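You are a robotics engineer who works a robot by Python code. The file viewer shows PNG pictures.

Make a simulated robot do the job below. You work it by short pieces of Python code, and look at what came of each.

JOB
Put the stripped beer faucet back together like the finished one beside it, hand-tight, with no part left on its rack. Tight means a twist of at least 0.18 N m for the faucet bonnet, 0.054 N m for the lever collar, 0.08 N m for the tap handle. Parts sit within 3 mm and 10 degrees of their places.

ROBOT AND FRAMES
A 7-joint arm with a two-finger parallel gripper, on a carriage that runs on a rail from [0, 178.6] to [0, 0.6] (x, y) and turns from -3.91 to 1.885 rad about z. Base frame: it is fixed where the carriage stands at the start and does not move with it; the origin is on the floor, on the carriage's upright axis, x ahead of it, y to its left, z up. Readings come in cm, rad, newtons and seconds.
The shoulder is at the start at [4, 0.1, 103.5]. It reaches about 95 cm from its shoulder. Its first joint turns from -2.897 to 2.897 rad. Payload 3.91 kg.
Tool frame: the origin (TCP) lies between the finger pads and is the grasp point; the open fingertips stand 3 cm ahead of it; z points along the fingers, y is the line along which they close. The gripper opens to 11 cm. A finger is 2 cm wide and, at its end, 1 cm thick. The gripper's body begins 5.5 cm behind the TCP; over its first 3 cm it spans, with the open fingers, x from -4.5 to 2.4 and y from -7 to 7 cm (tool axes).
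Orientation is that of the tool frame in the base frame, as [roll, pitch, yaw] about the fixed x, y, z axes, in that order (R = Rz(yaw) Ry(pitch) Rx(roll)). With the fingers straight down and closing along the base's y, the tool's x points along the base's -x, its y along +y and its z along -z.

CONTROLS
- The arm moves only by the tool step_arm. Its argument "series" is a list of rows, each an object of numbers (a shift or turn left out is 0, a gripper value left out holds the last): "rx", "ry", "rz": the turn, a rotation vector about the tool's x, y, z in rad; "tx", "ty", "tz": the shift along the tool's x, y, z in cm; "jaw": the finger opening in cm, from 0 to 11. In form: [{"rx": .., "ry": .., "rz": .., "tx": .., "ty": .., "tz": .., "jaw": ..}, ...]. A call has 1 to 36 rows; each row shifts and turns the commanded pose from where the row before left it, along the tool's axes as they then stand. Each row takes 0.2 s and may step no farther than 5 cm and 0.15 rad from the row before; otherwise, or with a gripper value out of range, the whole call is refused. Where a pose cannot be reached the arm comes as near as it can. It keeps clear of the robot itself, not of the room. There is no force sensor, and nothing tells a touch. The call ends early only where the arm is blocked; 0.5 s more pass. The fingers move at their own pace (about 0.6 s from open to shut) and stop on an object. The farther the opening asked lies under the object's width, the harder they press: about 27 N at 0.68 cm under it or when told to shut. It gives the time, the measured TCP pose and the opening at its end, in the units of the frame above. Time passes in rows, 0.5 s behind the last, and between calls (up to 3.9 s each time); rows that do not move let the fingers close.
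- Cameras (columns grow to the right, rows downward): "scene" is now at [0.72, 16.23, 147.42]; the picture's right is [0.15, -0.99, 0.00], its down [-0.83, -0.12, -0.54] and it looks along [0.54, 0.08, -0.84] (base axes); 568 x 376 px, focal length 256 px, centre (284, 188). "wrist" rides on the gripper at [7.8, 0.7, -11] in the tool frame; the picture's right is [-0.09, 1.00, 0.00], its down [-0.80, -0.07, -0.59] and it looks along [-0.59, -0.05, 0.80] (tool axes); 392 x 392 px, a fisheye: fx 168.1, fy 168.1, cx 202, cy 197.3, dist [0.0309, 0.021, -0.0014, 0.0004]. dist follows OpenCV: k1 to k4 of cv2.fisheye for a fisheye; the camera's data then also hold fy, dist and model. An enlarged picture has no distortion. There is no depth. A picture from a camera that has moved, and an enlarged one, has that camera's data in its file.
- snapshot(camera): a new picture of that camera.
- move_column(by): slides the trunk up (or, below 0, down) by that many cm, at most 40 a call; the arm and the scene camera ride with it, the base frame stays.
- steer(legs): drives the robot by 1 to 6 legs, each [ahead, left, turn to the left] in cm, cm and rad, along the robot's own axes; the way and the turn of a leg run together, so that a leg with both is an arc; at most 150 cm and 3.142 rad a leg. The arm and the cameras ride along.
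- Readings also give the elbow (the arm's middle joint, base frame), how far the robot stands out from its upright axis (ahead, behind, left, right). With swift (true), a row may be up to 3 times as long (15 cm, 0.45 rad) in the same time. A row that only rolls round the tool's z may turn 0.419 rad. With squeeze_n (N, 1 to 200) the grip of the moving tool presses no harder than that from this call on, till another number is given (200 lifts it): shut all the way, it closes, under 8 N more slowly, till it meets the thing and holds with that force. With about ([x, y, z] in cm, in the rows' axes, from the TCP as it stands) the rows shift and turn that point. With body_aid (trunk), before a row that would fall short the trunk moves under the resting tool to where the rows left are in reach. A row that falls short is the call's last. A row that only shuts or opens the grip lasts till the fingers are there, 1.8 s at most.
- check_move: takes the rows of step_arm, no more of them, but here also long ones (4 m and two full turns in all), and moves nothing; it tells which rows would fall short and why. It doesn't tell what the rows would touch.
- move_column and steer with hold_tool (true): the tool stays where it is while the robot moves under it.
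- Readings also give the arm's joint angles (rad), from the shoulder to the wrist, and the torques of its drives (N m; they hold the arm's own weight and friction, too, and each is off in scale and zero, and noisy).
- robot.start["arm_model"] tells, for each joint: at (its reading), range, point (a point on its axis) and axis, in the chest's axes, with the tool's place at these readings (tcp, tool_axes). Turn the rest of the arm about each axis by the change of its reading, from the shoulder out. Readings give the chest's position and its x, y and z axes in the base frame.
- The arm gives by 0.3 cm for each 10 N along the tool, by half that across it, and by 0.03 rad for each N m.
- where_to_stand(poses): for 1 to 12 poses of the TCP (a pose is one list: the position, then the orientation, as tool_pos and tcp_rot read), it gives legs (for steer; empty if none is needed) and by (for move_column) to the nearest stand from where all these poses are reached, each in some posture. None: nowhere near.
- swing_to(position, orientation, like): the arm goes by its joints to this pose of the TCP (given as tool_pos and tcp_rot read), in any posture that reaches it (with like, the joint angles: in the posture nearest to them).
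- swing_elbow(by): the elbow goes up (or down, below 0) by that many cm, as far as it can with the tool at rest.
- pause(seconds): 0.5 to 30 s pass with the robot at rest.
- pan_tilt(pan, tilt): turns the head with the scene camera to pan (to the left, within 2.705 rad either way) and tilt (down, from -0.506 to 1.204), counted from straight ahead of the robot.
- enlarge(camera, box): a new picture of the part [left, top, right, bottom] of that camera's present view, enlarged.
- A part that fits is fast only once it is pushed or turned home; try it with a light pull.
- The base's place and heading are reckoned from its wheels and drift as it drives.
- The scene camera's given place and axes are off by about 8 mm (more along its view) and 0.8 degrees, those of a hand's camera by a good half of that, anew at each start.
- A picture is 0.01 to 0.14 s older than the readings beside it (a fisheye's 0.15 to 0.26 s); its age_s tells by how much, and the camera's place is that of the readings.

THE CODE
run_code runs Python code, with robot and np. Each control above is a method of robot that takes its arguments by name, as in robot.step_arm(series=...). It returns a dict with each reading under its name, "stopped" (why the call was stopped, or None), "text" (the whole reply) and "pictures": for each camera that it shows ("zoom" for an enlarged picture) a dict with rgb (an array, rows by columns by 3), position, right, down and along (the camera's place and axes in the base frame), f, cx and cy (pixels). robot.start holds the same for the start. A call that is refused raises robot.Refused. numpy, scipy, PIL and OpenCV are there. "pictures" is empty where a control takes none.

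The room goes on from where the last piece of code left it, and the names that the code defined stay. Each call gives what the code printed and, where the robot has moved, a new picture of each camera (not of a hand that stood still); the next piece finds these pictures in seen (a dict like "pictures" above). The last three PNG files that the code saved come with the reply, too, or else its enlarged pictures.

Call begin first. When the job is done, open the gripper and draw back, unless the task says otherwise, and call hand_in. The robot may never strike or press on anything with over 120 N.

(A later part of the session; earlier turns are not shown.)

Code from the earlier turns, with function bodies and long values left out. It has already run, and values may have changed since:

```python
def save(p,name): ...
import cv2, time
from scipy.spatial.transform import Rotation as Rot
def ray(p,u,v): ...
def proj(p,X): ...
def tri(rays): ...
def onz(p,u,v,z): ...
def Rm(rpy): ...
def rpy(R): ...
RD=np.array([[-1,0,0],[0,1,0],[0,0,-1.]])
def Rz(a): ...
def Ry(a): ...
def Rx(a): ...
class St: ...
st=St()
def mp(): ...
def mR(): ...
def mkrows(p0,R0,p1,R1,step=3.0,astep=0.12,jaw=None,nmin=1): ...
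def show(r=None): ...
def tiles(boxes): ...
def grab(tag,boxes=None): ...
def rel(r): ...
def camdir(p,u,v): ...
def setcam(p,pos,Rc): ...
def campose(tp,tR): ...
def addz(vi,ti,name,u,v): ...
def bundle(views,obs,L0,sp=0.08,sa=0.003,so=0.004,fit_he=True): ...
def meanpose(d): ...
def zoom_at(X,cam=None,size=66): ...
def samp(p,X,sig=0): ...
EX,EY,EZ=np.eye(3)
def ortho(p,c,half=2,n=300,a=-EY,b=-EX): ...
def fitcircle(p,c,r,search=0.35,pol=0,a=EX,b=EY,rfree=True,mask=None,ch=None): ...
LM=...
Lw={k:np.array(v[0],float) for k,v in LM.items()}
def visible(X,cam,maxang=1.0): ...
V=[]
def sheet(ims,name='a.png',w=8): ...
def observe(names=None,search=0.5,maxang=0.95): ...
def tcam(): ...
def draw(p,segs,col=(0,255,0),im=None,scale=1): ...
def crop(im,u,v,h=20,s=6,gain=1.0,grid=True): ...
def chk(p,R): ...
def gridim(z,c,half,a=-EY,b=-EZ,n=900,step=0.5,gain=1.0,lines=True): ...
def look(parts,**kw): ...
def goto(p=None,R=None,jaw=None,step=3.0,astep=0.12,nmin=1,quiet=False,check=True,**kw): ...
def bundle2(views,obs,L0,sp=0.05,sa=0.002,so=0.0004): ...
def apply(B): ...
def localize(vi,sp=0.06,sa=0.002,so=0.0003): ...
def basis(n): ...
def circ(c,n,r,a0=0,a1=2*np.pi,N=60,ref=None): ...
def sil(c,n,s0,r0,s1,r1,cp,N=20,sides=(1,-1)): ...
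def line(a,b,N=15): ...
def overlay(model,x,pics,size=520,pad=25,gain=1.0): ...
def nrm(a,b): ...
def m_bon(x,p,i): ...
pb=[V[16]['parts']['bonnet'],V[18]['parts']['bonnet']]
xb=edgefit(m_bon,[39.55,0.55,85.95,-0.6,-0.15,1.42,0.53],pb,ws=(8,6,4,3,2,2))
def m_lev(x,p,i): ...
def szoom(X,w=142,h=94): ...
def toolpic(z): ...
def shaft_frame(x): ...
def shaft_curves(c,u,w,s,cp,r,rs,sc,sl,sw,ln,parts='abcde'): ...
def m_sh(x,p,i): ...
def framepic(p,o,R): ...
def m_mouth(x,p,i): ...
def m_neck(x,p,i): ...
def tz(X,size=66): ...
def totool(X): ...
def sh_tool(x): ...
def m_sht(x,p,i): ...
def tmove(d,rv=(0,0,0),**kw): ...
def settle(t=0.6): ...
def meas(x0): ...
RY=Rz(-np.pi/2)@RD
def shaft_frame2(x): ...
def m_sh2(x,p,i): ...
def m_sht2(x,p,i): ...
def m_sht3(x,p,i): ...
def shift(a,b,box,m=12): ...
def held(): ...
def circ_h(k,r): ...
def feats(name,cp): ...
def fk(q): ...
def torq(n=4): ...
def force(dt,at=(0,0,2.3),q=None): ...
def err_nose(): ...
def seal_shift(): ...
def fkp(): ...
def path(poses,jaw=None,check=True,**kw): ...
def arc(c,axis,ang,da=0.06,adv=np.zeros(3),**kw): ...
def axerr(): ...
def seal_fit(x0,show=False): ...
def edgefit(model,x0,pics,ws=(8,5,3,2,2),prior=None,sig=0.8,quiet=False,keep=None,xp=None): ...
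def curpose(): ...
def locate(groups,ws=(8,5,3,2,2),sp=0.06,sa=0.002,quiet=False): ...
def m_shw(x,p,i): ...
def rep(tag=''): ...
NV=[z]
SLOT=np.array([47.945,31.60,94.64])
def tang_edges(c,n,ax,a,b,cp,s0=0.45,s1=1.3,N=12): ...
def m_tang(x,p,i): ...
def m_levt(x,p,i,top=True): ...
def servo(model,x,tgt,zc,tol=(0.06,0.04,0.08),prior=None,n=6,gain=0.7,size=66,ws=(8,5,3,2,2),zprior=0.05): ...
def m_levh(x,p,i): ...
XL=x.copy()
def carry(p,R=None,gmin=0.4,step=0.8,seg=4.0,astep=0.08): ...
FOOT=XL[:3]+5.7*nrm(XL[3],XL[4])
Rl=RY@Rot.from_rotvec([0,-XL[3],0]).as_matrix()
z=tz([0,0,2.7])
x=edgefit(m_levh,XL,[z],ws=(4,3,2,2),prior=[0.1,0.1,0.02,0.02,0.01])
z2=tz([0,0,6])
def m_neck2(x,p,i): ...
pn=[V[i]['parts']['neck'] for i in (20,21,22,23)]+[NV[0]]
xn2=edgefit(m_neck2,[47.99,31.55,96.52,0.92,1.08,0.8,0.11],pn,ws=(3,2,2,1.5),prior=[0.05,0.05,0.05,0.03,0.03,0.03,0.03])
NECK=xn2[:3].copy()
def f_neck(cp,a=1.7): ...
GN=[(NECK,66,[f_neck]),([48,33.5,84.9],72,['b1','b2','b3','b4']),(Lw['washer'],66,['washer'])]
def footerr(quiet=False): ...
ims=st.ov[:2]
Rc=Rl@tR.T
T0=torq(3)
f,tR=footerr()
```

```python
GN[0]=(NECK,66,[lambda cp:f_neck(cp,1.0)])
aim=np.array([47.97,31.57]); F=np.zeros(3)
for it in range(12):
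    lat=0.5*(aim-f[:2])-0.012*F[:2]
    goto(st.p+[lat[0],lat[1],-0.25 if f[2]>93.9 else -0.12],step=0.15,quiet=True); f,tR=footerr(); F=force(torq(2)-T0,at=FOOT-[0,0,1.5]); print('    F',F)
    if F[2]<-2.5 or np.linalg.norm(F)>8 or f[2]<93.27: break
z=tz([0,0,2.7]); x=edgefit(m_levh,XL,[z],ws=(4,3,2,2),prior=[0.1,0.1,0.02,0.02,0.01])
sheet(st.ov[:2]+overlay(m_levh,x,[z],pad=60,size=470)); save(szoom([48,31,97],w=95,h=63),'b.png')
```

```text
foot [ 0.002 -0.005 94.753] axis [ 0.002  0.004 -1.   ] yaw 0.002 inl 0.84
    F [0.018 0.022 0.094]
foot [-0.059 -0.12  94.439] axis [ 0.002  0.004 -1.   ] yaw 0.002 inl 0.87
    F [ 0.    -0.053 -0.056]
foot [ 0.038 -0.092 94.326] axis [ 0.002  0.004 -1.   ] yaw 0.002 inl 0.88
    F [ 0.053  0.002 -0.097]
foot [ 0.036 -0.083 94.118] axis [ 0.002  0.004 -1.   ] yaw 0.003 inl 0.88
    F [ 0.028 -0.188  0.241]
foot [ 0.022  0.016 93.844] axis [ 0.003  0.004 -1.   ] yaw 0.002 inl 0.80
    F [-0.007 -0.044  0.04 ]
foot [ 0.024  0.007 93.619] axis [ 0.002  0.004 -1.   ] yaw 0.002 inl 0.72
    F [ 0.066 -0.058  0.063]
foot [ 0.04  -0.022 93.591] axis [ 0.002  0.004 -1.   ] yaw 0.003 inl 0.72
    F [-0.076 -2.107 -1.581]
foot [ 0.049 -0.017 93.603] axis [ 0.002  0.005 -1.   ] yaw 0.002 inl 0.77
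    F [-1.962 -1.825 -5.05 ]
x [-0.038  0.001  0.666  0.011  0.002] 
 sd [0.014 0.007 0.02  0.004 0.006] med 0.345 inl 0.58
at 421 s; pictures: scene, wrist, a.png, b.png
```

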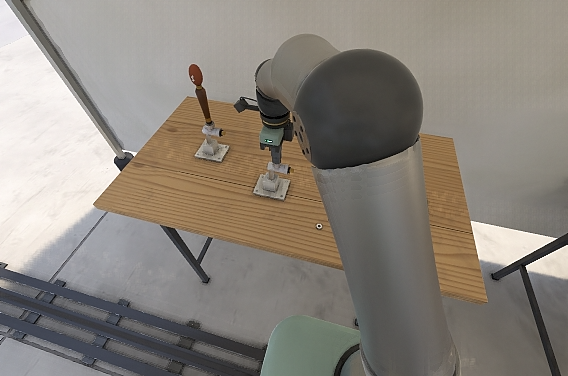

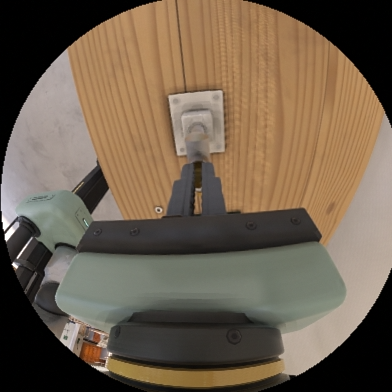

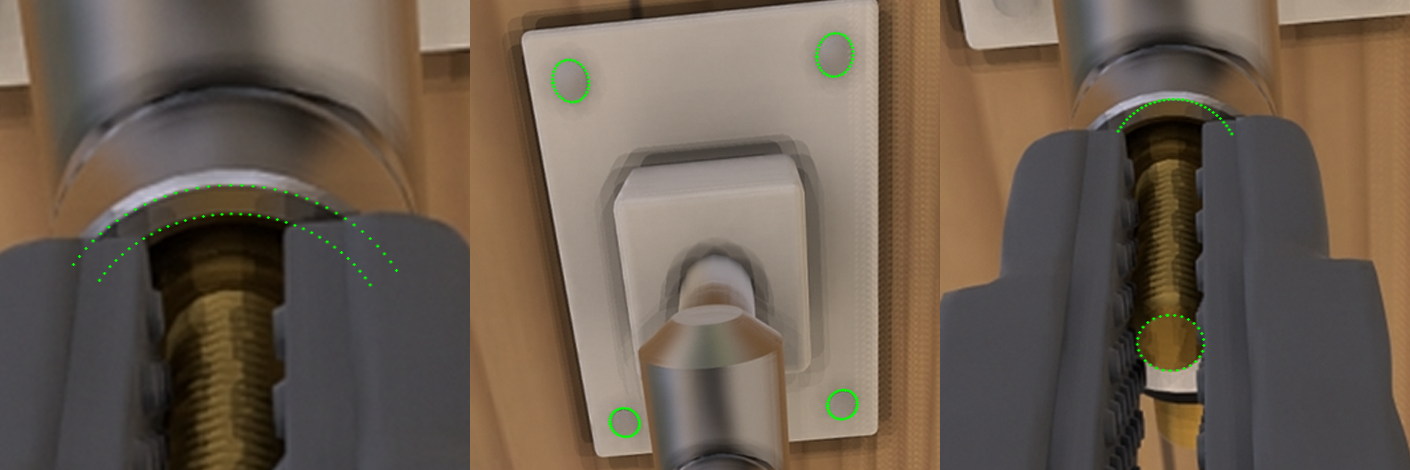

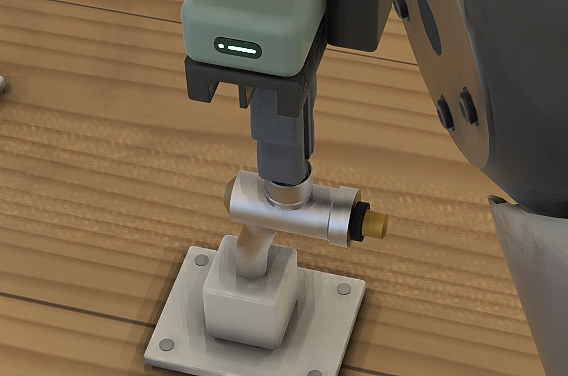

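```python
for it in range(4):
    goto(st.p+[-0.02*F[0],-0.02*F[1],np.clip(-0.02*(F[2]+5),-0.05,0.05)],quiet=True); f,tR=footerr(); F=force(torq(2)-T0,at=FOOT-[0,0,2.0]); print('    F',F)
goto(st.p+[-0.02*F[0],-0.02*F[1],0.08],quiet=True); f,tR=footerr(); F=force(torq(2)-T0,at=FOOT-[0,0,2.0]); print('    F',F)
goto(jaw=1.2,nmin=4,quiet=True); goto(jaw=3,nmin=3,quiet=True)
goto(st.p+[0,0,3.5],step=0.8,quiet=True); settle()
GN[0]=(NECK,66,[lambda cp:f_neck(cp,1.7)])
tp,tR=locate(GN); LVP=[zoom_at([48,31.55,97.5],campose(tp,tR))]
goto([47.2,31.55,104],RD,jaw=6); settle(); tp,tR=locate(GN); LVP.append(zoom_at([48,31.55,97.5],campose(tp,tR)))
def m_levw(x,p,i):
    c=x[:3]; b=np.array([x[3],x[4],x[2]-3.415]); n=(c-b)/np.linalg.norm(c-b)
    return [circ(c,n,0.296,N=30)]+sil(c,n,-2.4,0.385,-0.4,0.385,p['position'])
xv=edgefit(m_levw,[47.99,31.55,99.29,47.99,31.55],LVP,ws=(8,5,3,2,2),prior=[0.3,0.3,0.1,0.05,0.05])
sheet(overlay(m_levw,xv,LVP,pad=70,size=700))
```

```text
foot [ 0.047 -0.013 93.613] axis [ 0.002  0.005 -1.   ] yaw 0.002 inl 0.76
    F [ 0.27  -1.018 -4.868]
foot [ 0.047 -0.022 93.601] axis [ 0.002  0.004 -1.   ] yaw 0.002 inl 0.76
    F [ 0.073  0.765 -4.88 ]
foot [ 0.046 -0.023 93.6  ] axis [ 0.002  0.003 -1.   ] yaw 0.002 inl 0.74
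    F [ 0.123  0.773 -4.815]
foot [ 0.042 -0.014 93.608] axis [ 0.002  0.004 -1.   ] yaw 0.002 inl 0.76
    F [ 0.074 -0.952 -2.838]
foot [ 0.042 -0.013 93.61 ] axis [ 0.002  0.004 -1.   ] yaw 0.002 inl 0.75
    F [ 0.096 -0.95  -3.028]
true [ 47.976  31.84  103.403] true-cmd [ 0.086  0.275 -0.05 ] [-0.494 -5.192 -3.861] corr [-0.026  0.042  0.002] [ 2.401  0.827 -0.086] inl 0.80
t 438.1 pos [47.32, 31.84, 103.88] err [ 0.12  0.29 -0.12] aerr [-0.004  0.001 -0.001] gap 6.04 q [-0.658, 0.438, -0.033, 1.573, 0.012, 1.133, 0.625] stop None
true [ 47.317  31.766 103.999] true-cmd [ 0.117  0.216 -0.001] [-3.92  -0.807 -5.277] corr [-0.001 -0.022  0.073] [ 0.183 -0.907  0.353] inl 0.82
x [47.984 31.551 99.288 47.988 31.553] 
 sd [0.005 0.006 0.014 0.012 0.015] med 0.305 inl 0.89
at 439 s; pictures: scene, wrist, a.png
```

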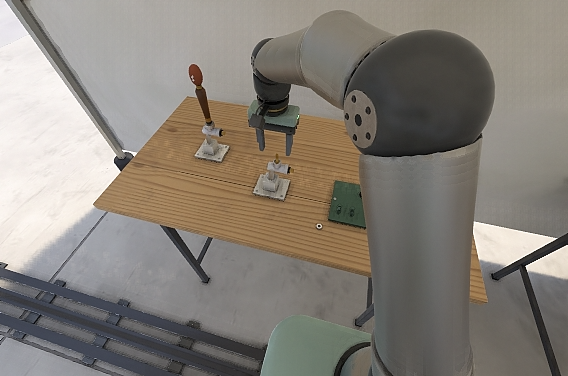

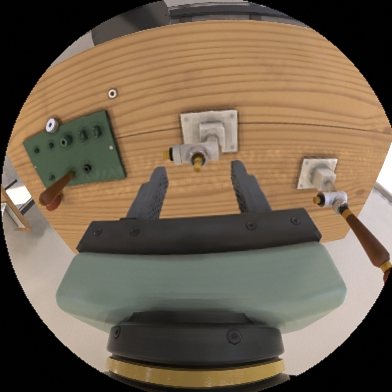

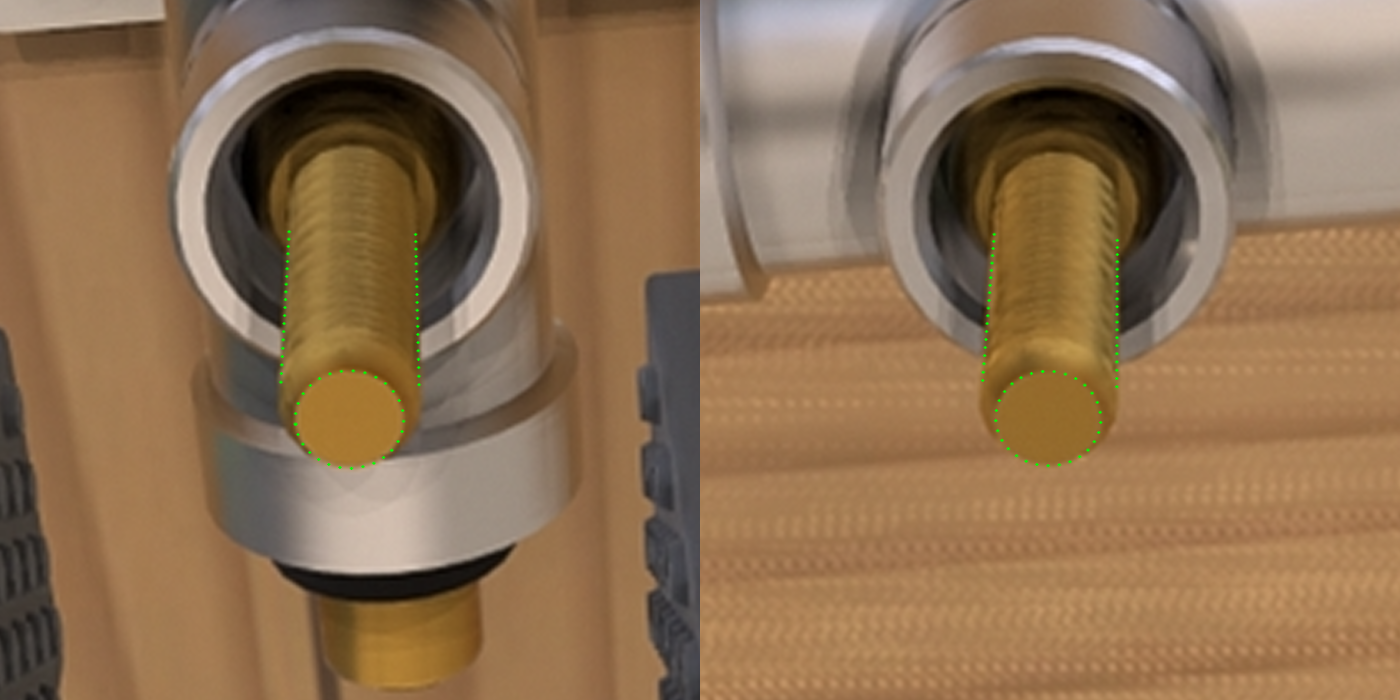

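```python
LTOP=xv[:3].copy()
st.p=st.p+np.array([0.08,0.12,-0.04]); st.R=Rot.from_rotvec([-0.002,-0.003,-0.003]).as_matrix()@st.R
WP=Lw['washer'].copy()
goto([40,20,104],RD,jaw=2.6)
goto([WP[0],WP[1],90],RD,step=2); settle()
def m_wash(x,p,i):
    n=-nrm(x[3],x[4]); return [circ(x[:3],n,0.765,N=50),circ(x[:3],n,0.43,N=36)]
o=totool(WP); nn=totool(WP-[0,0,1])-o; z=tz(o)
x=edgefit(m_wash,[*o,nn[0],nn[1]],[z],prior=[0.15,0.15,0.05,0.004,0.004]); print(o)
pr=[0.1,0.1,0.04,0.003,0.003]
x,z=servo(m_wash,x,[0,0,3.1],[0,0,0],prior=pr)
T0=torq(3); print(curpose()[0], curpose()[1][:,2])
sheet(overlay(m_wash,x,[z],pad=110))
```

```text
t 440.1 pos [40.03, 20.11, 103.89] err [ 0.03  0.11 -0.11] aerr [-0.002 -0.001 -0.006] gap 2.64 q [-0.569, 0.136, -0.066, 2.007, 0.007, 0.998, 0.504] stop None
t 442.1 pos [37.91, 16.84, 89.95] err [ 0.039  0.17  -0.05 ] aerr [-0.004  0.001 -0.004] gap 2.64 q [-0.515, 0.304, -0.066, 2.262, 0.03, 0.578, 0.431] stop None
x [ 0.09   0.011  5.643 -0.001  0.004] 
 sd [0.022 0.006 0.045 0.004 0.004] med 0.395 inl 0.72
[-0.011 -0.069  5.649]
[-0.079  0.043  3.05  -0.001  0.004] inl 0.69
[ 0.046  0.017  3.016 -0.001  0.004] inl 0.67
[ 0.05   0.017  3.01  -0.001  0.004] inl 0.69
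[ 0.03  -0.081  3.109 -0.001  0.004] inl 0.63
[-0.075 -0.056  3.12  -0.001  0.004] inl 0.62
[-0.068 -0.055  3.108 -0.002  0.004] inl 0.63
[37.725 16.737 87.554] [ 0.    -0.004 -1.   ]
at 451 s; pictures: scene, wrist, a.png
```

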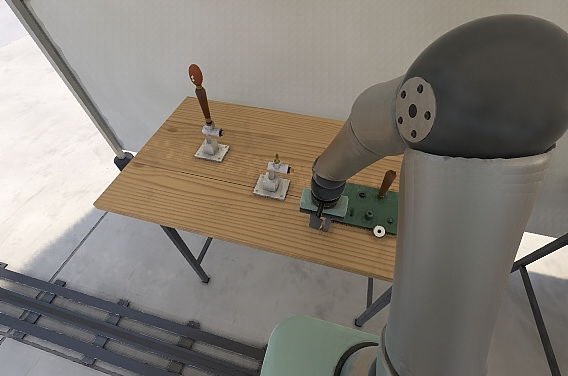

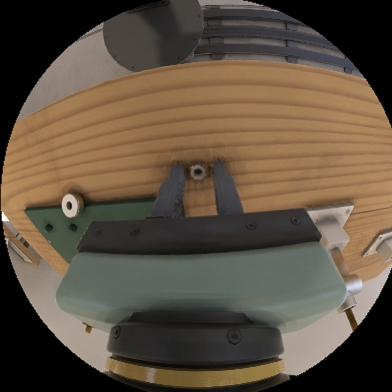

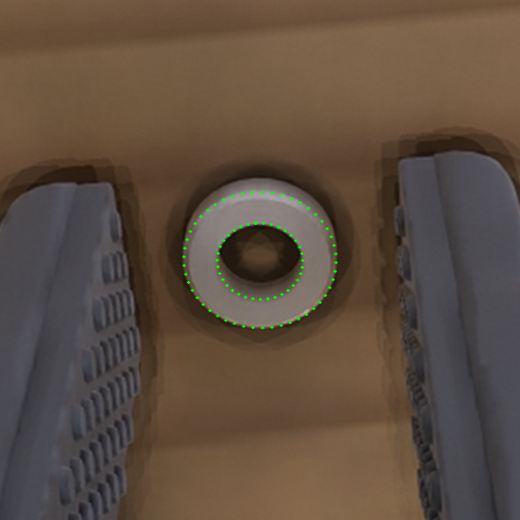

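```python
for it in range(9):
    goto(st.p+[0.015 if it<4 else 0,-0.01 if it<4 else 0,-0.1],quiet=True); F=force(torq(2)-T0,at=[0,0,3]); 
    z=tz([0,0,2.7]); p1,R1=curpose(); x[:3]=totool(WP); x=edgefit(m_wash,x,[z],prior=[0.1,0.1,0.05,0.003,0.003],quiet=True); print(p1,F,x)
    if F[2]<-1.0: break
sheet(overlay(m_wash,x,[z],pad=110))
```

```text
[37.673 16.683 87.472] [-0.001  0.027  0.141] [-0.126 -0.06   3.095 -0.002  0.004]
[37.782 16.583 87.35 ] [-0.042  0.069  0.125] [-0.091  0.083  2.961 -0.002  0.004]
[37.829 16.601 87.307] [-0.072  0.07   0.088] [-0.111  0.082  2.9   -0.002  0.004]
[37.802 16.627 87.141] [-0.085  0.035  0.095] [-0.028  0.025  2.762 -0.002  0.004]
[37.857 16.694 87.109] [-0.076  0.045  0.24 ] [ 0.034 -0.002  2.723 -0.002  0.004]
[37.857 16.694 87.109] [ 0.008  0.015 -0.044] [ 0.034 -0.003  2.723 -0.002  0.004]
[37.885 16.656 87.044] [ 0.06  -0.003 -2.666] [ 0.048 -0.001  2.658 -0.002  0.004]
at 461 s; pictures: scene, wrist, a.png
```

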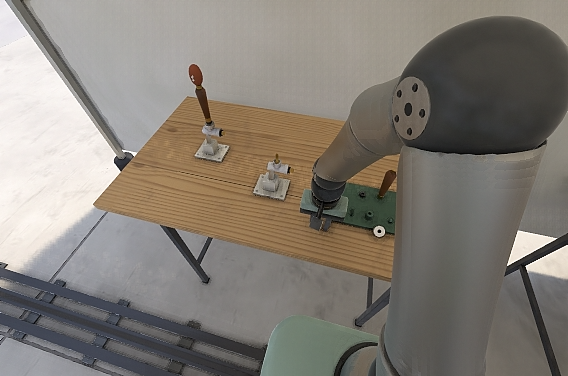

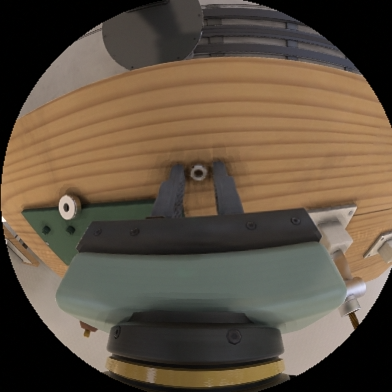

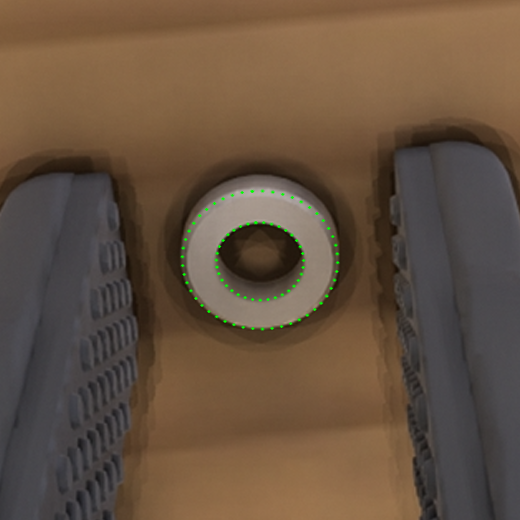

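```python
goto(st.p+[0,0,0.08],quiet=True); F=force(torq(2)-T0,at=[0,0,3]); print(F)
if F[2]<-0.8: goto(st.p+[0,0,0.04],quiet=True); print(force(torq(2)-T0,at=[0,0,3]))
z=tz([0,0,2.7]); x=edgefit(m_wash,x,[z],prior=[0.1,0.1,0.05,0.003,0.003],quiet=True); print(x)
goto(jaw=1.95,nmin=3,quiet=True); goto(jaw=0,squeeze_n=10,quiet=True); settle(1); print(st.last['finger_gap'])
def m_washh(x,p,i):
    n=-nrm(x[3],x[4]); cp=p['position']; return [circ(x[:3],n,0.775,np.pi-0.7,np.pi+0.7,16,ref=cp),circ(x[:3]-0.36*n,n,0.775,-0.7,0.7,16,ref=cp),circ(x[:3],n,0.43,N=36)]
z=tz([0,0,2.7]); x=edgefit(m_washh,x,[z],ws=(4,3,2,2),prior=[0.1,0.1,0.02,0.02,0.02]); ims=overlay(m_washh,x,[z],pad=70)
goto(st.p+[0,0,0.8],step=0.4,quiet=True); settle(2); print(st.last['finger_gap'])
z=tz([0,0,2.7]); x=edgefit(m_washh,x,[z],ws=(4,3,2,2),prior=[0.1,0.1,0.02,0.02,0.02]); ims+=overlay(m_washh,x,[z],pad=70)
XW=x.copy(); sheet(ims)
```

```text
[ 0.105  0.071 -0.142]
[ 0.054  0.     2.644 -0.001  0.004]
1.41
x [0.047 0.003 2.65  0.014 0.009] 
 sd [0.011 0.007 0.02  0.015 0.018] med 0.57 inl 0.81
1.41
x [ 0.046 -0.006  2.655  0.026  0.008] 
 sd [0.011 0.007 0.02  0.013 0.018] med 0.42 inl 0.81
at 469 s; pictures: scene, wrist, a.png
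```

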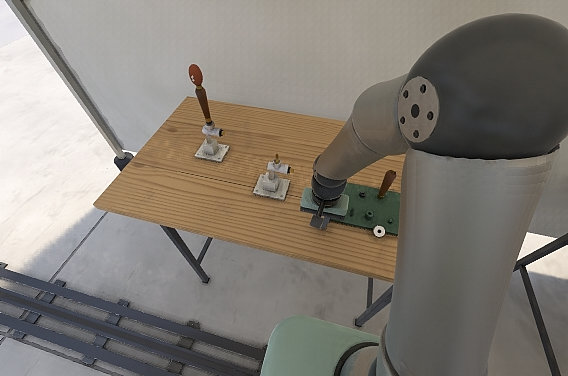

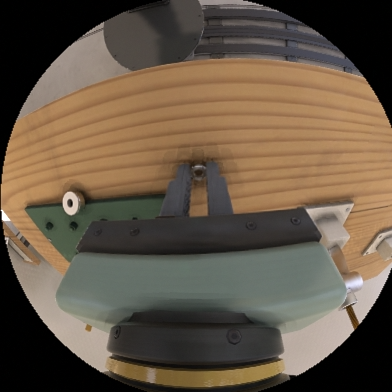

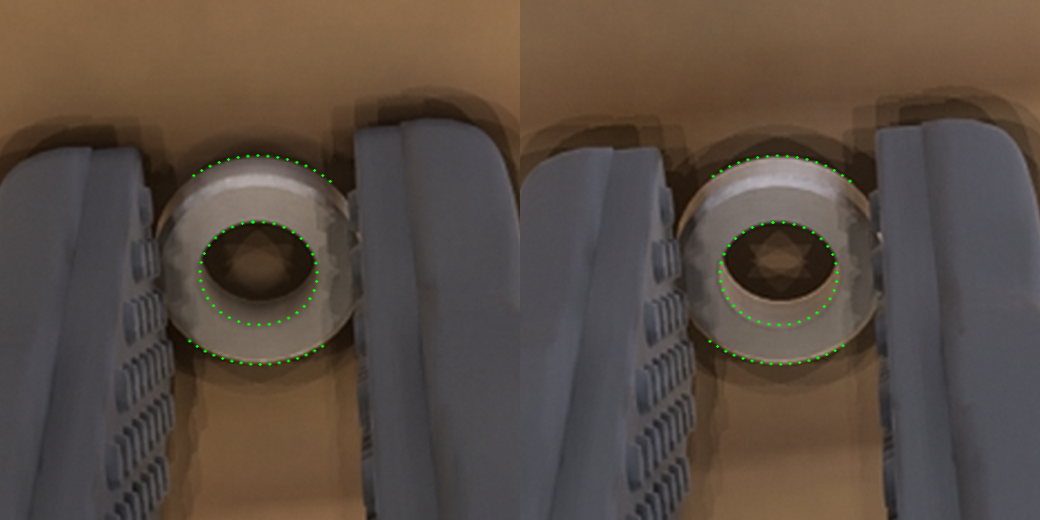

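```python
WB=np.array([XW[0],0,3.0])
carry([40,23,90],gmin=1.2); carry([42,26,103.5],gmin=1.2); carry(LTOP+[0,0,0.8]-RD@WB,RD,gmin=1.2)
def f_stem(cp,s0=96.9,s1=98.6): return sil(LTOP*[1,1,0],EZ,s0,0.385,s1,0.385,cp,N=16)
GW=[(NECK+[0,0,0.8],66,[lambda cp:f_neck(cp,1.6),f_stem,'mouth']),([48,33.5,84.9],72,['b1','b2','b3']),(Lw['scr1'],66,['scr1'])]
def perr(P,G,quiet=False,ax=EZ):
    settle(0.5); tp,tR=locate(G,quiet=True); f=tp+tR@P
    if not quiet: print('part',f-[LTOP[0],LTOP[1],0],'axis',tR@ax,'inl %.2f'%st.inl)
    return f,tR
f,tR=perr(WB,GW)
z=tz([0,0,2.7]); x=edgefit(m_washh,XW,[z],ws=(4,3,2,2),prior=[0.1,0.1,0.02,0.02,0.02])
sheet(st.ov+overlay(m_washh,x,[z],pad=70,size=470))
```

```text
t 471.7 pos [40.11, 23.11, 89.95] err [ 0.11  0.11 -0.05] aerr [-0.004  0.002 -0.004] gap 1.41 q [-0.607, 0.403, -0.047, 2.101, 0.028, 0.641, 0.546] stop None
t 477.3 pos [42.07, 26.04, 103.59] err [0.07 0.04 0.09] aerr [-0.002  0.    -0.005] gap 1.41 q [-0.634, 0.257, -0.04, 1.857, 0.009, 1.03, 0.593] stop None
t 482.0 pos [47.99, 31.6, 103.36] err [-0.04   0.049  0.272] aerr [-0.003 -0.001 -0.005] gap 1.41 q [-0.668, 0.452, -0.065, 1.567, 0.028, 1.122, 0.604] stop None
part [ -0.018  -0.047 100.359] axis [ 0.002 -0.003 -1.   ] inl 0.87
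x [ 0.038 -0.004  2.655  0.025  0.007] 
 sd [0.011 0.008 0.02  0.015 0.019] med 0.5 inl 0.78
at 483 s; pictures: scene, wrist, a.png
```

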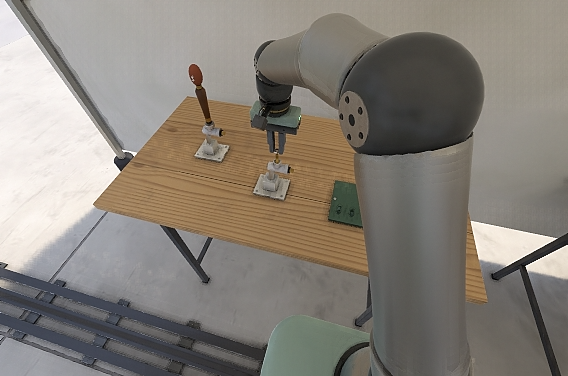

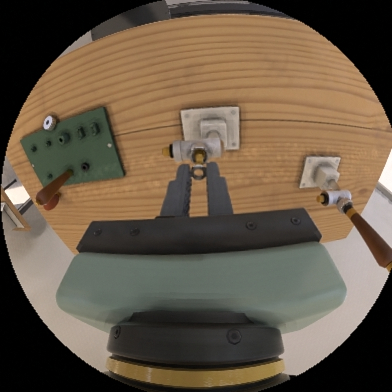

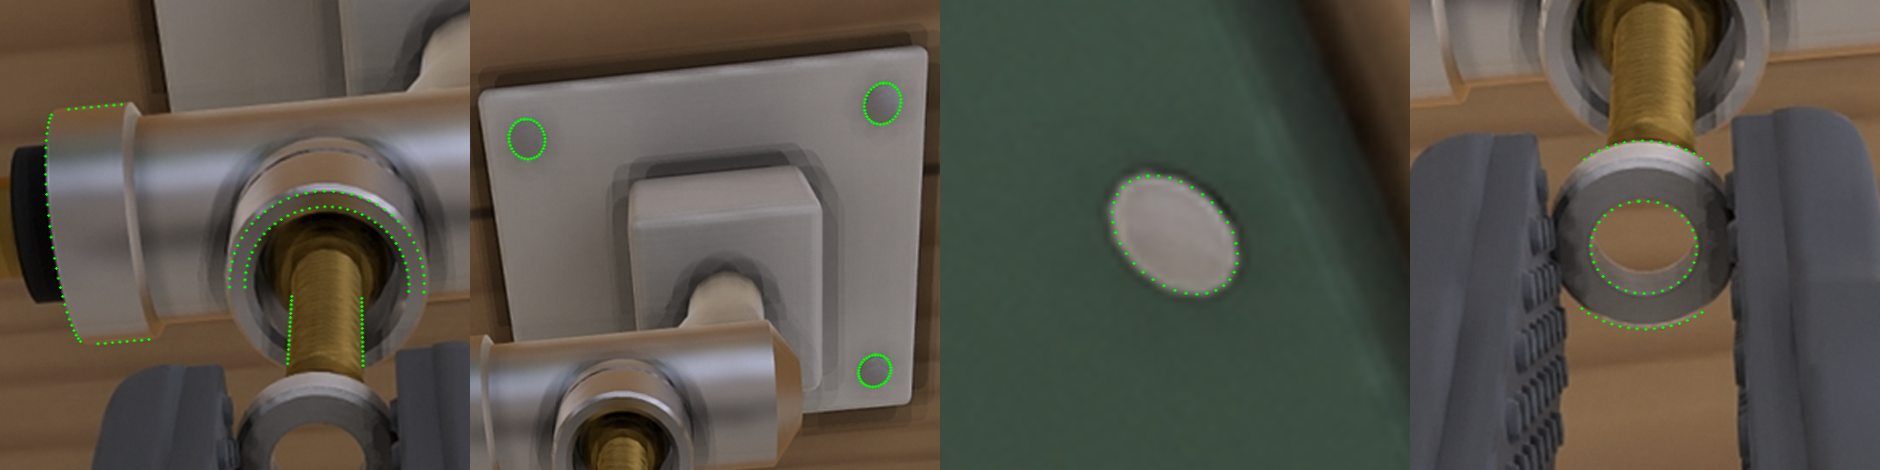

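```python
GW=[(NECK+[0,0,0.8],66,[lambda cp:f_neck(cp,1.3),'mouth']),([48,33.5,84.9],72,['b1','b2','b3']),(Lw['scr1'],66,['scr1'])]
def align(P,G,f,z,tol=0.04,n=6,aim=None,gain=0.6):
    aim=LTOP[:2] if aim is None else aim
    for it in range(n):
        e=aim-f[:2]
        if abs(e).max()<tol and abs(f[2]-z)<0.08: break
        dz=z-f[2]; goto(st.p+[gain*e[0],gain*e[1],dz if abs(dz)>0.2 else 0.5*dz],step=0.25,quiet=True); f,tR=perr(P,G)
    return f
f=align(WB,GW,f,99.48)
T0=torq(3); ims=[]
for it in range(4):
    e=LTOP[:2]-f[:2]; goto(st.p+[0.4*e[0],0.4*e[1],-0.17],step=0.1,quiet=True); f,tR=perr(WB,GW); F=force(torq(2)-T0,at=WB)
    z=tz([0,0,2.7]); x=edgefit(m_washh,XW,[z],ws=(4,3,2,2),prior=[0.1,0.1,0.02,0.02,0.02],quiet=True); print('   F',F,x); ims+=overlay(m_washh,x,[z],pad=70,size=470)
    if np.linalg.norm(F)>2: break
sheet(ims)
```

```text
part [-0.055 -0.059 99.362] axis [ 0.002 -0.003 -1.   ] inl 0.92
part [-0.056 -0.061 99.365] axis [ 0.002 -0.003 -1.   ] inl 0.93
part [ 0.01   0.072 99.531] axis [ 0.001 -0.003 -1.   ] inl 0.94
part [ 0.02   0.016 99.509] axis [ 0.001 -0.003 -1.   ] inl 0.87
part [ 0.049 -0.082 99.301] axis [ 0.001 -0.003 -1.   ] inl 0.89
   F [-0.041 -0.014  0.04 ] [ 0.039 -0.002  2.657  0.025  0.01 ]
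part [ 0.011  0.051 99.107] axis [ 0.002 -0.003 -1.   ] inl 0.91
   F [-0.1    0.426  0.229] [ 0.047 -0.009  2.66   0.035  0.006]
part [ 0.006  0.054 98.867] axis [ 0.002 -0.003 -1.   ] inl 0.90
   F [ 0.005 -0.038 -0.126] [ 0.037 -0.     2.655  0.023  0.007]
part [ 0.016  0.013 98.793] axis [ 0.001 -0.003 -1.   ] inl 0.88
   F [0.492 0.178 0.486] [ 0.038 -0.002  2.657  0.025  0.009]
at 499 s; pictures: scene, wrist, a.png
```

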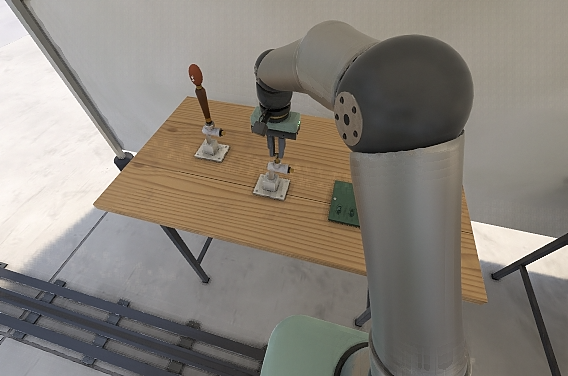

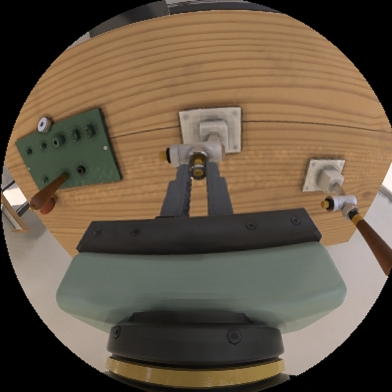

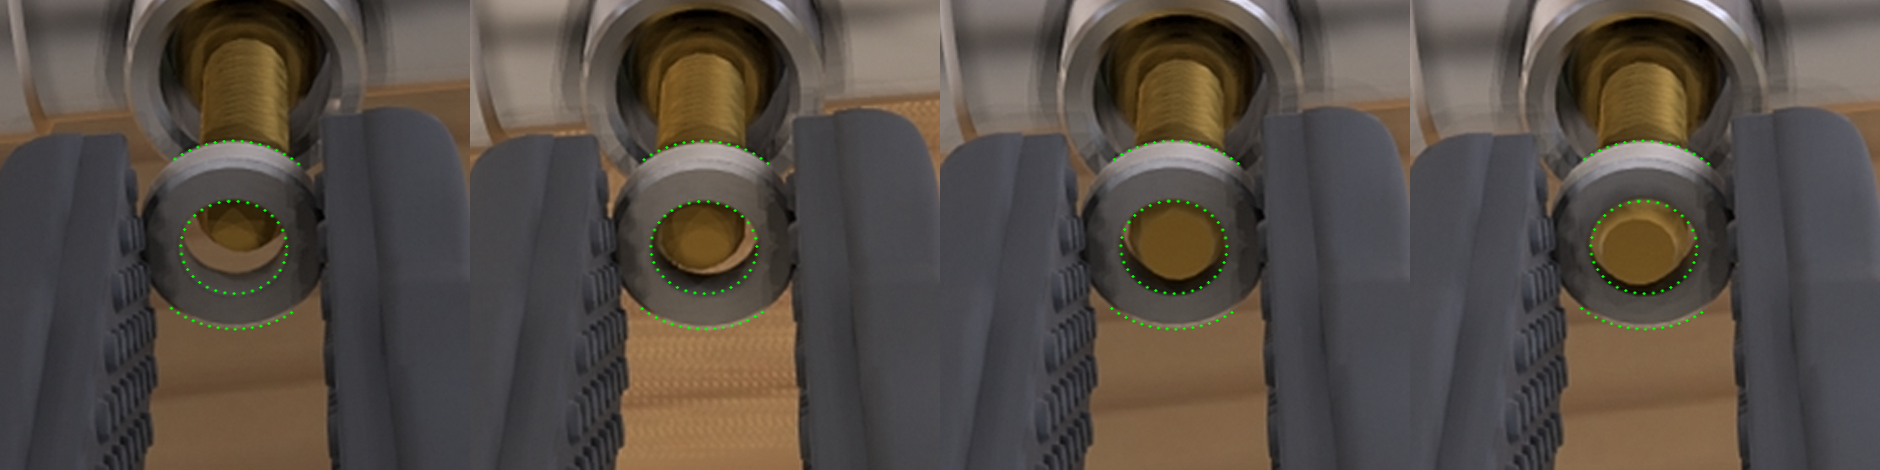

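```python
GW=[(NECK+[0,0,0.0],72,['mouth']),([48,33.5,84.9],72,['b1','b2','b3']),(Lw['scr1'],66,['scr1'])]
ims=[]
for it in range(14):
    e=LTOP[:2]-f[:2]; lat=0.3*e-0.015*F[:2]; dz=-min(0.3,max(f[2]-96.62,0.06))
    goto(st.p+[lat[0],lat[1],dz],step=0.15,quiet=True); f,tR=perr(WB,GW); F=force(torq(1)-T0,at=WB)
    z=tz([0,0,2.7]); x=edgefit(m_washh,XW,[z],ws=(4,3,2,2),prior=[0.1,0.1,0.02,0.02,0.02],quiet=True); print('   F',F,x)
    if F[2]<-1.5 or np.linalg.norm(F)>5 or f[2]<96.64: break
sheet(st.ov[:1]+overlay(m_washh,x,[z],pad=70,size=470))
```

```text
part [ 0.061 -0.073 98.364] axis [-0.001 -0.003 -1.   ] inl 0.94
   F [ 0.041 -0.091  0.187] [0.035 0.006 2.656 0.036 0.013]
part [-0.011 -0.073 98.088] axis [-0.002 -0.003 -1.   ] inl 0.93
   F [-0.079 -0.023  0.007] [ 0.039 -0.001  2.657  0.024  0.011]
part [ 0.015  0.046 97.891] axis [-0.001 -0.003 -1.   ] inl 0.94
   F [-0.046  0.143 -0.063] [ 0.042 -0.008  2.657  0.022  0.005]
part [ 0.011  0.05  97.56 ] axis [-0.    -0.003 -1.   ] inl 0.92
   F [-0.073  0.01   0.063] [ 0.046 -0.01   2.657  0.024  0.005]
part [-0.046  0.023 97.293] axis [-0.001 -0.002 -1.   ] inl 0.95
   F [-0.136 -0.025  0.001] [ 0.042 -0.001  2.658  0.023  0.01 ]
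part [-0.002  0.033 96.929] axis [-0.001 -0.002 -1.   ] inl 0.95
   F [-0.207 -0.073  0.147] [ 0.044 -0.006  2.656  0.019  0.007]
part [ 0.014  0.03  96.62 ] axis [-0.002 -0.003 -1.   ] inl 0.96
   F [-0.088 -0.044  0.175] [ 0.044 -0.007  2.656  0.019  0.008]
at 512 s; pictures: scene, wrist, a.png
```

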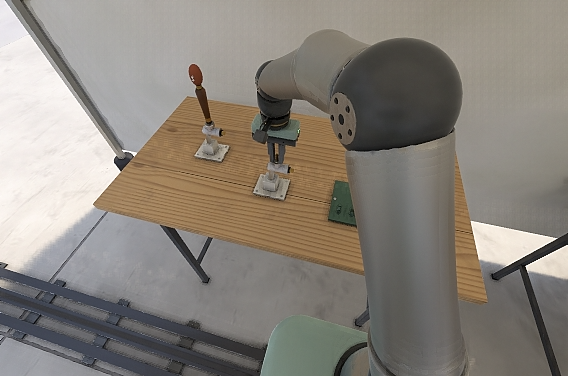

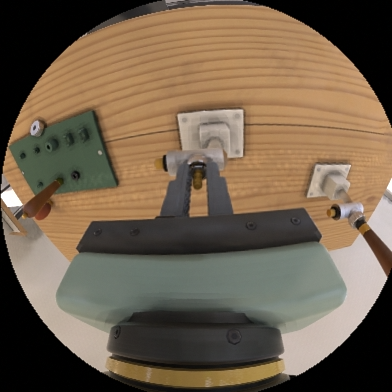

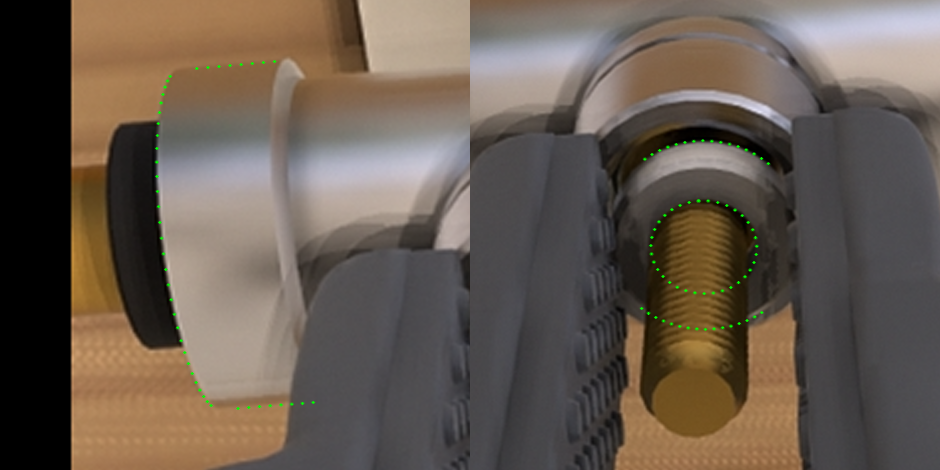

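```python
goto(jaw=2.2,nmin=4,quiet=True); goto(jaw=3.2,nmin=2,quiet=True); goto(st.p+[0,0,3.8],step=0.8,quiet=True); goto(jaw=6,nmin=3,quiet=True); settle()
GW=[(NECK+[0,0,0.0],66,[lambda cp:f_neck(cp,1.6),'mouth']),([48,33.5,84.9],72,['b1','b2','b3']),(Lw['scr1'],66,['scr1'])]
tp,tR=locate(GW); zw=zoom_at([48,31.55,97.3],campose(tp,tR))
def m_ww(x,p,i):
    c=x[:3]; cp=p['position']; return [circ(c,EZ,0.73,-2.2,2.2,40,ref=cp),circ(c,EZ,0.43,-1.3,1.3,20,ref=cp)]
xw=edgefit(m_ww,[47.99,31.55,96.75],[zw],prior=[0.02,0.05,0.3])
sheet(overlay(m_ww,xw,[zw],pad=70,size=700)+[gridim(zw,[47.99,31.55,97],2,n=700,step=0.1)]); save(szoom([48,31,97],w=95,h=63),'b.png')
```

```text
true [ 48.043  31.594 103.352] true-cmd [-0.01   0.009  0.033] [-3.269  0.351 -4.395] corr [ 0.046 -0.009 -0.004] [-0.873  0.38   0.473] inl 0.91
x [47.986 31.549 96.793] 
 sd [0.02  0.009 0.054] med 0.958 inl 0.33
at 517 s; pictures: scene, wrist, a.png, b.png
```

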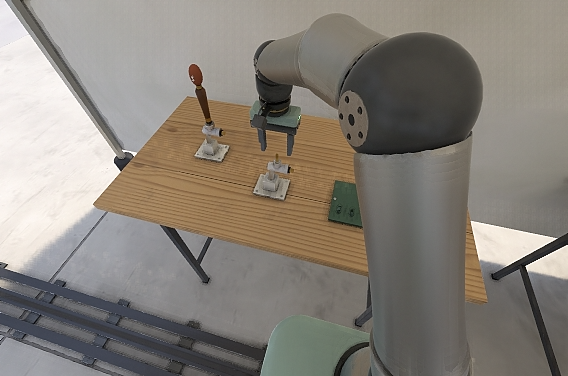

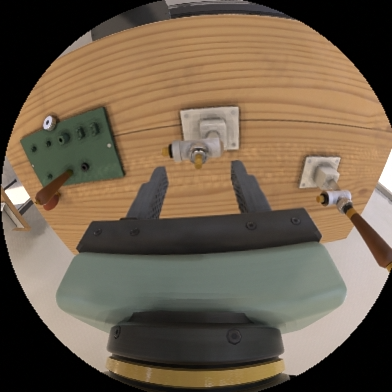

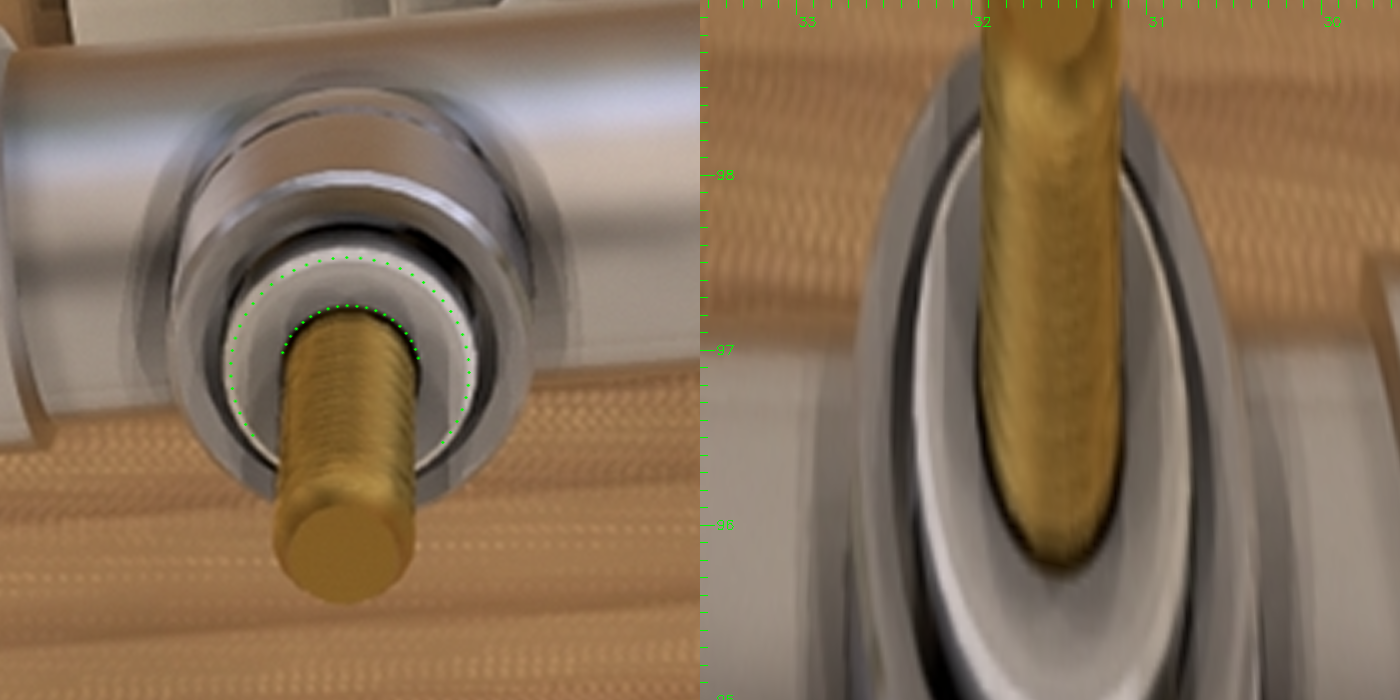

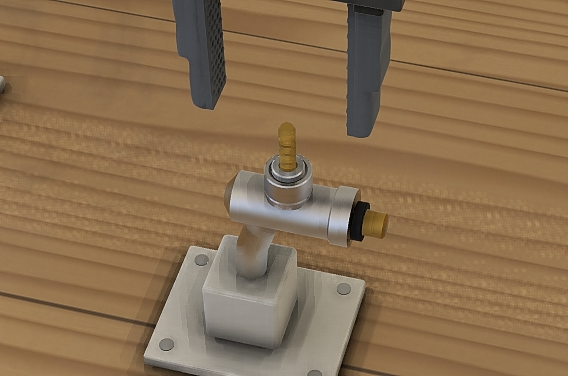

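```python
goto([48,31.5,107],RD); goto([42,18,108],RD)
print(robot.where_to_stand(poses=[[38.5,0.55,87.5,*rpy(Ry(-0.58)@RD)],[48,31.5,98,*rpy(RD)],[48,31.5,117,*rpy(RD)],[58.3,-9,90,*rpy(RD)]])['text'])
r=robot.move_column(by=-20,hold_tool=True); st.last=r; print(r['text'])
```

```text
t 518.0 pos [48.16, 31.6, 107.02] err [0.16 0.1  0.02] aerr [-0.002  0.    -0.005] gap 6.0 q [-0.665, 0.429, -0.059, 1.496, 0.023, 1.218, 0.609] stop None
t 519.4 pos [42.2, 18.06, 108.18] err [0.2  0.06 0.18] aerr [-0.001  0.    -0.003] gap 6.0 q [-0.541, 0.115, -0.108, 1.902, 0.012, 1.124, 0.431] stop None
legs: [[0.0, 15.0, 0.0]]
by: 10.0
t: 522.8
tool_pos: [42.09, 18.01, 108.28]
tcp_rot: [-3.14, 0.0, 3.137]
finger_gap: 6.0
joint angles: [-0.543, 0.08, -0.112, 1.384, 0.007, 1.679, 0.436]
joint torques: [0.52, -11.71, 1.78, -8.31, 0.05, 0.01, 0.03]
elbow: [10.12, 3.21, 121.01]
trunk travel left (down, up): [-28.0, 31.0]
robot x, y, heading: [-0.01, -0.0, 0.004]
stands out: [47.3, 20.9, 199.4, 20.9]
chest position: [0.07, 0.26, 83.66]
chest axes: [[1.0, 0.0, 0.0001], [0.0, 1.0, 0.0], [-0.0001, 0.0, 1.0]]
head pan, tilt: [0.25, 0.901]
at 523 s; pictures: scene, wrist
```

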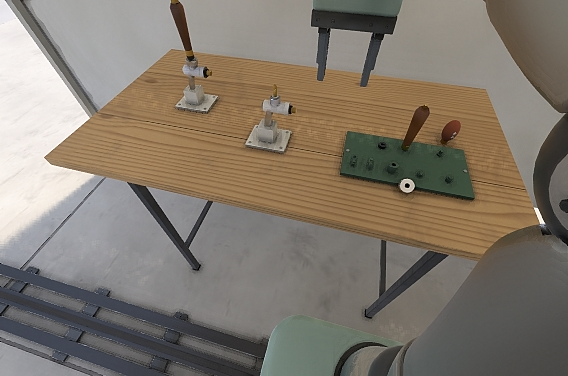

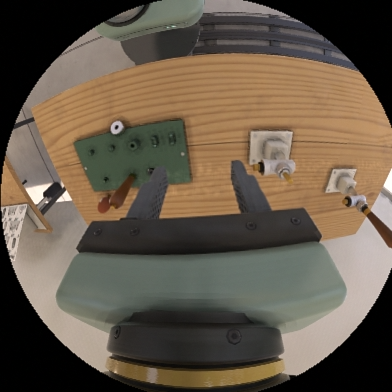

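```python
FKO=np.array([-0.02,0.11,83.55]); del LM['washer']
settle()
GRK=[(Lw['scr1'],66,['scr1']),(Lw['scr2'],66,['scr2']),([48,33.5,84.9],66,['b2','b3','b4'])]
tp,tR=locate(GRK); print(fk(st.last['joint angles'])[0]+FKO,mp())
BC=xb[:3].copy()
pb2=[]
for p,R in [([39.5,9,97],Rz(-1.57)@Ry(-0.5)@RD),([37,1,97],Ry(-0.4)@RD)]:
    goto([p[0],p[1],104],R); goto(p,R); settle(); tp,tR=locate(GRK[:2]); pb2.append(zoom_at(BC-[0,0,0.5],campose(tp,tR)))
def m_bon2(x,p,i):
    c=x[:3];n=nrm(*x[3:5]); cp=p['position']
    out=[circ(c,n,x[5]),circ(c,n,x[6],N=40)]
    if i==2: out.append(circ(c-x[7]*n,n,1.47,-1.2,1.2,30,ref=cp))
    return out
pall=pb+pb2
xb2=edgefit(m_bon2,[*xb[:3],-0.65,0,1.43,0.52,1.25],pall,ws=(5,4,3,2,2))
print(np.degrees(np.arctan(xb2[3])))
sheet(overlay(m_bon2,xb2,pall,size=470))
```

```text
true [ 42.147  18.014 108.233] true-cmd [0.147 0.014 0.233] [-2.392 -0.823 -4.759] corr [ 0.027 -0.041  0.041] [-0.454 -0.865 -0.685] inl 1.00
[ 42.14   18.078 108.167] [ 42.09  18.02 108.23]
t 526.7 pos [39.61, 9.09, 104.17] err [0.11 0.09 0.17] aerr [ 0.    -0.004  0.002] gap 6.0 q [-0.56, 0.005, -0.075, 1.655, -0.445, 1.71, 2.046] stop None
t 527.8 pos [39.64, 8.96, 97.15] err [ 0.14 -0.04  0.15] aerr [ 0.001 -0.004  0.002] gap 6.0 q [-0.553, 0.019, -0.07, 1.836, -0.442, 1.532, 2.122] stop None
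true [39.642  8.969 97.031] true-cmd [ 0.142 -0.031  0.031] [ 1.745 -3.917  2.694] corr [0.04  0.008 0.007] [ 0.404 -0.573 -0.732] inl 0.61
t 531.5 pos [37.35, 1.26, 104.2] err [0.35 0.26 0.2 ] aerr [ 0.003 -0.003  0.007] gap 6.0 q [-0.812, -0.469, -0.476, 1.981, -0.36, 1.208, 0.4] stop None
t 532.6 pos [37.09, 1.14, 97.2] err [0.09 0.14 0.2 ] aerr [ 0.001 -0.004  0.003] gap 6.0 q [-0.794, -0.473, -0.504, 2.178, -0.394, 1.018, 0.438] stop None
true [37.153  1.109 97.098] true-cmd [0.153 0.109 0.098] [ 2.236 -3.241  2.227] corr [0.042 0.03  0.02 ] [ 0.81  -0.739  0.296] inl 1.00
x [39.603  0.544 85.831 -0.686  0.011  1.472  0.525  1.155] 
 sd [0.005 0.004 0.007 0.012 0.009 0.004 0.004 0.012] med 0.265 inl 0.83
-34.459745683464334
at 533 s; pictures: scene, wrist, a.png
```

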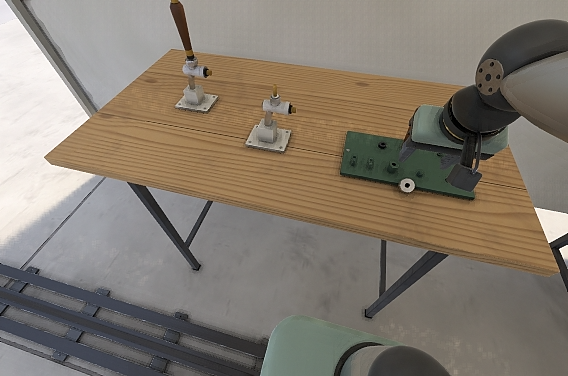

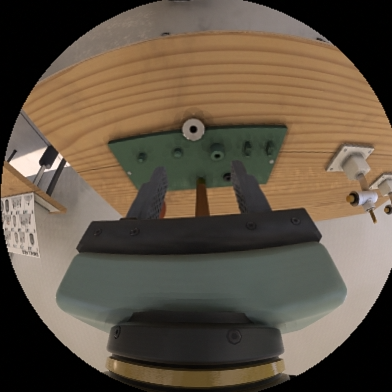

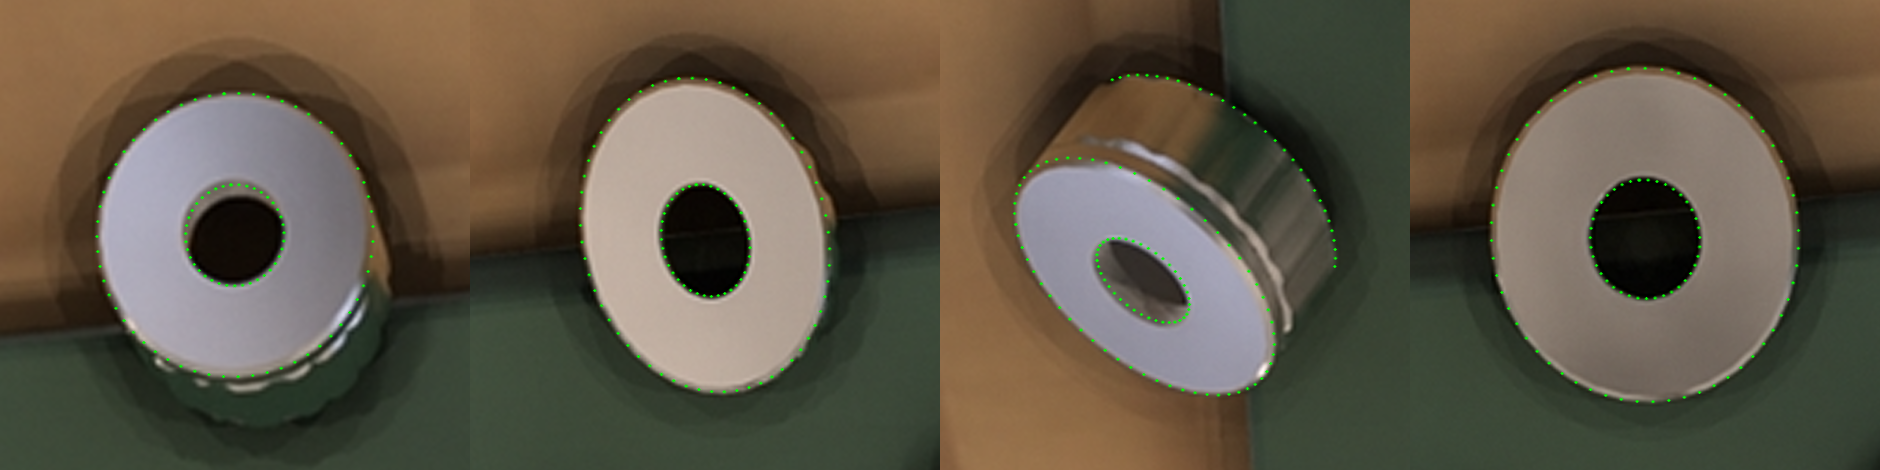

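```python
st.p=st.p+np.array([0.12,0.05,0.08]); st.R=Rot.from_rotvec([0.001,-0.003,0.002]).as_matrix()@st.R
BC=xb2[:3].copy(); nb=nrm(xb2[3],0.0); RB=Ry(np.arctan(xb2[3]))@RD; print(RB[:,2],nb)
goto(BC+7*nb,RB,jaw=4.4,step=1.5); settle()
def m_bont(x,p,i):
    n=-nrm(x[3],x[4]); return [circ(x[:3],n,1.455,N=70),circ(x[:3],n,0.525,N=36)]
o=totool(BC); nn=totool(BC-nb)-o; z=tz(o)
x=edgefit(m_bont,[*o,nn[0],nn[1]],[z],prior=[0.15,0.15,0.06,0.01,0.01]); print(o,nn)
pr=[0.1,0.1,0.04,0.005,0.005]
x,z=servo(m_bont,x,[0,0,3.4],[0,0,0],prior=pr,n=2)
T0=torq(2); print(st.last['joint angles'])
sheet(overlay(m_bont,x,[z],pad=110)); save(szoom([39,0.5,87],w=95,h=63),'b.png')
```

```text
[ 0.566  0.    -0.825] [-0.566  0.     0.825]
t 534.3 pos [35.78, 0.57, 91.79] err [0.138 0.026 0.187] aerr [-0.004 -0.006 -0.   ] gap 4.51 q [-0.766, -0.59, -0.476, 2.454, -0.665, 0.717, 0.681] stop None
x [ 0.185 -0.055  7.118  0.013  0.003] 
 sd [0.019 0.007 0.046 0.009 0.009] med 0.618 inl 0.63
[ 0.256 -0.025  7.085] [0.005 0.002 1.   ]
[-0.185 -0.012  3.329  0.016  0.002] inl 0.51
[0.035 0.063 3.431 0.018 0.001] inl 0.54
[-0.756, -0.483, -0.541, 2.484, -0.695, 0.569, 0.688]
at 540 s; pictures: scene, wrist, a.png, b.png
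```

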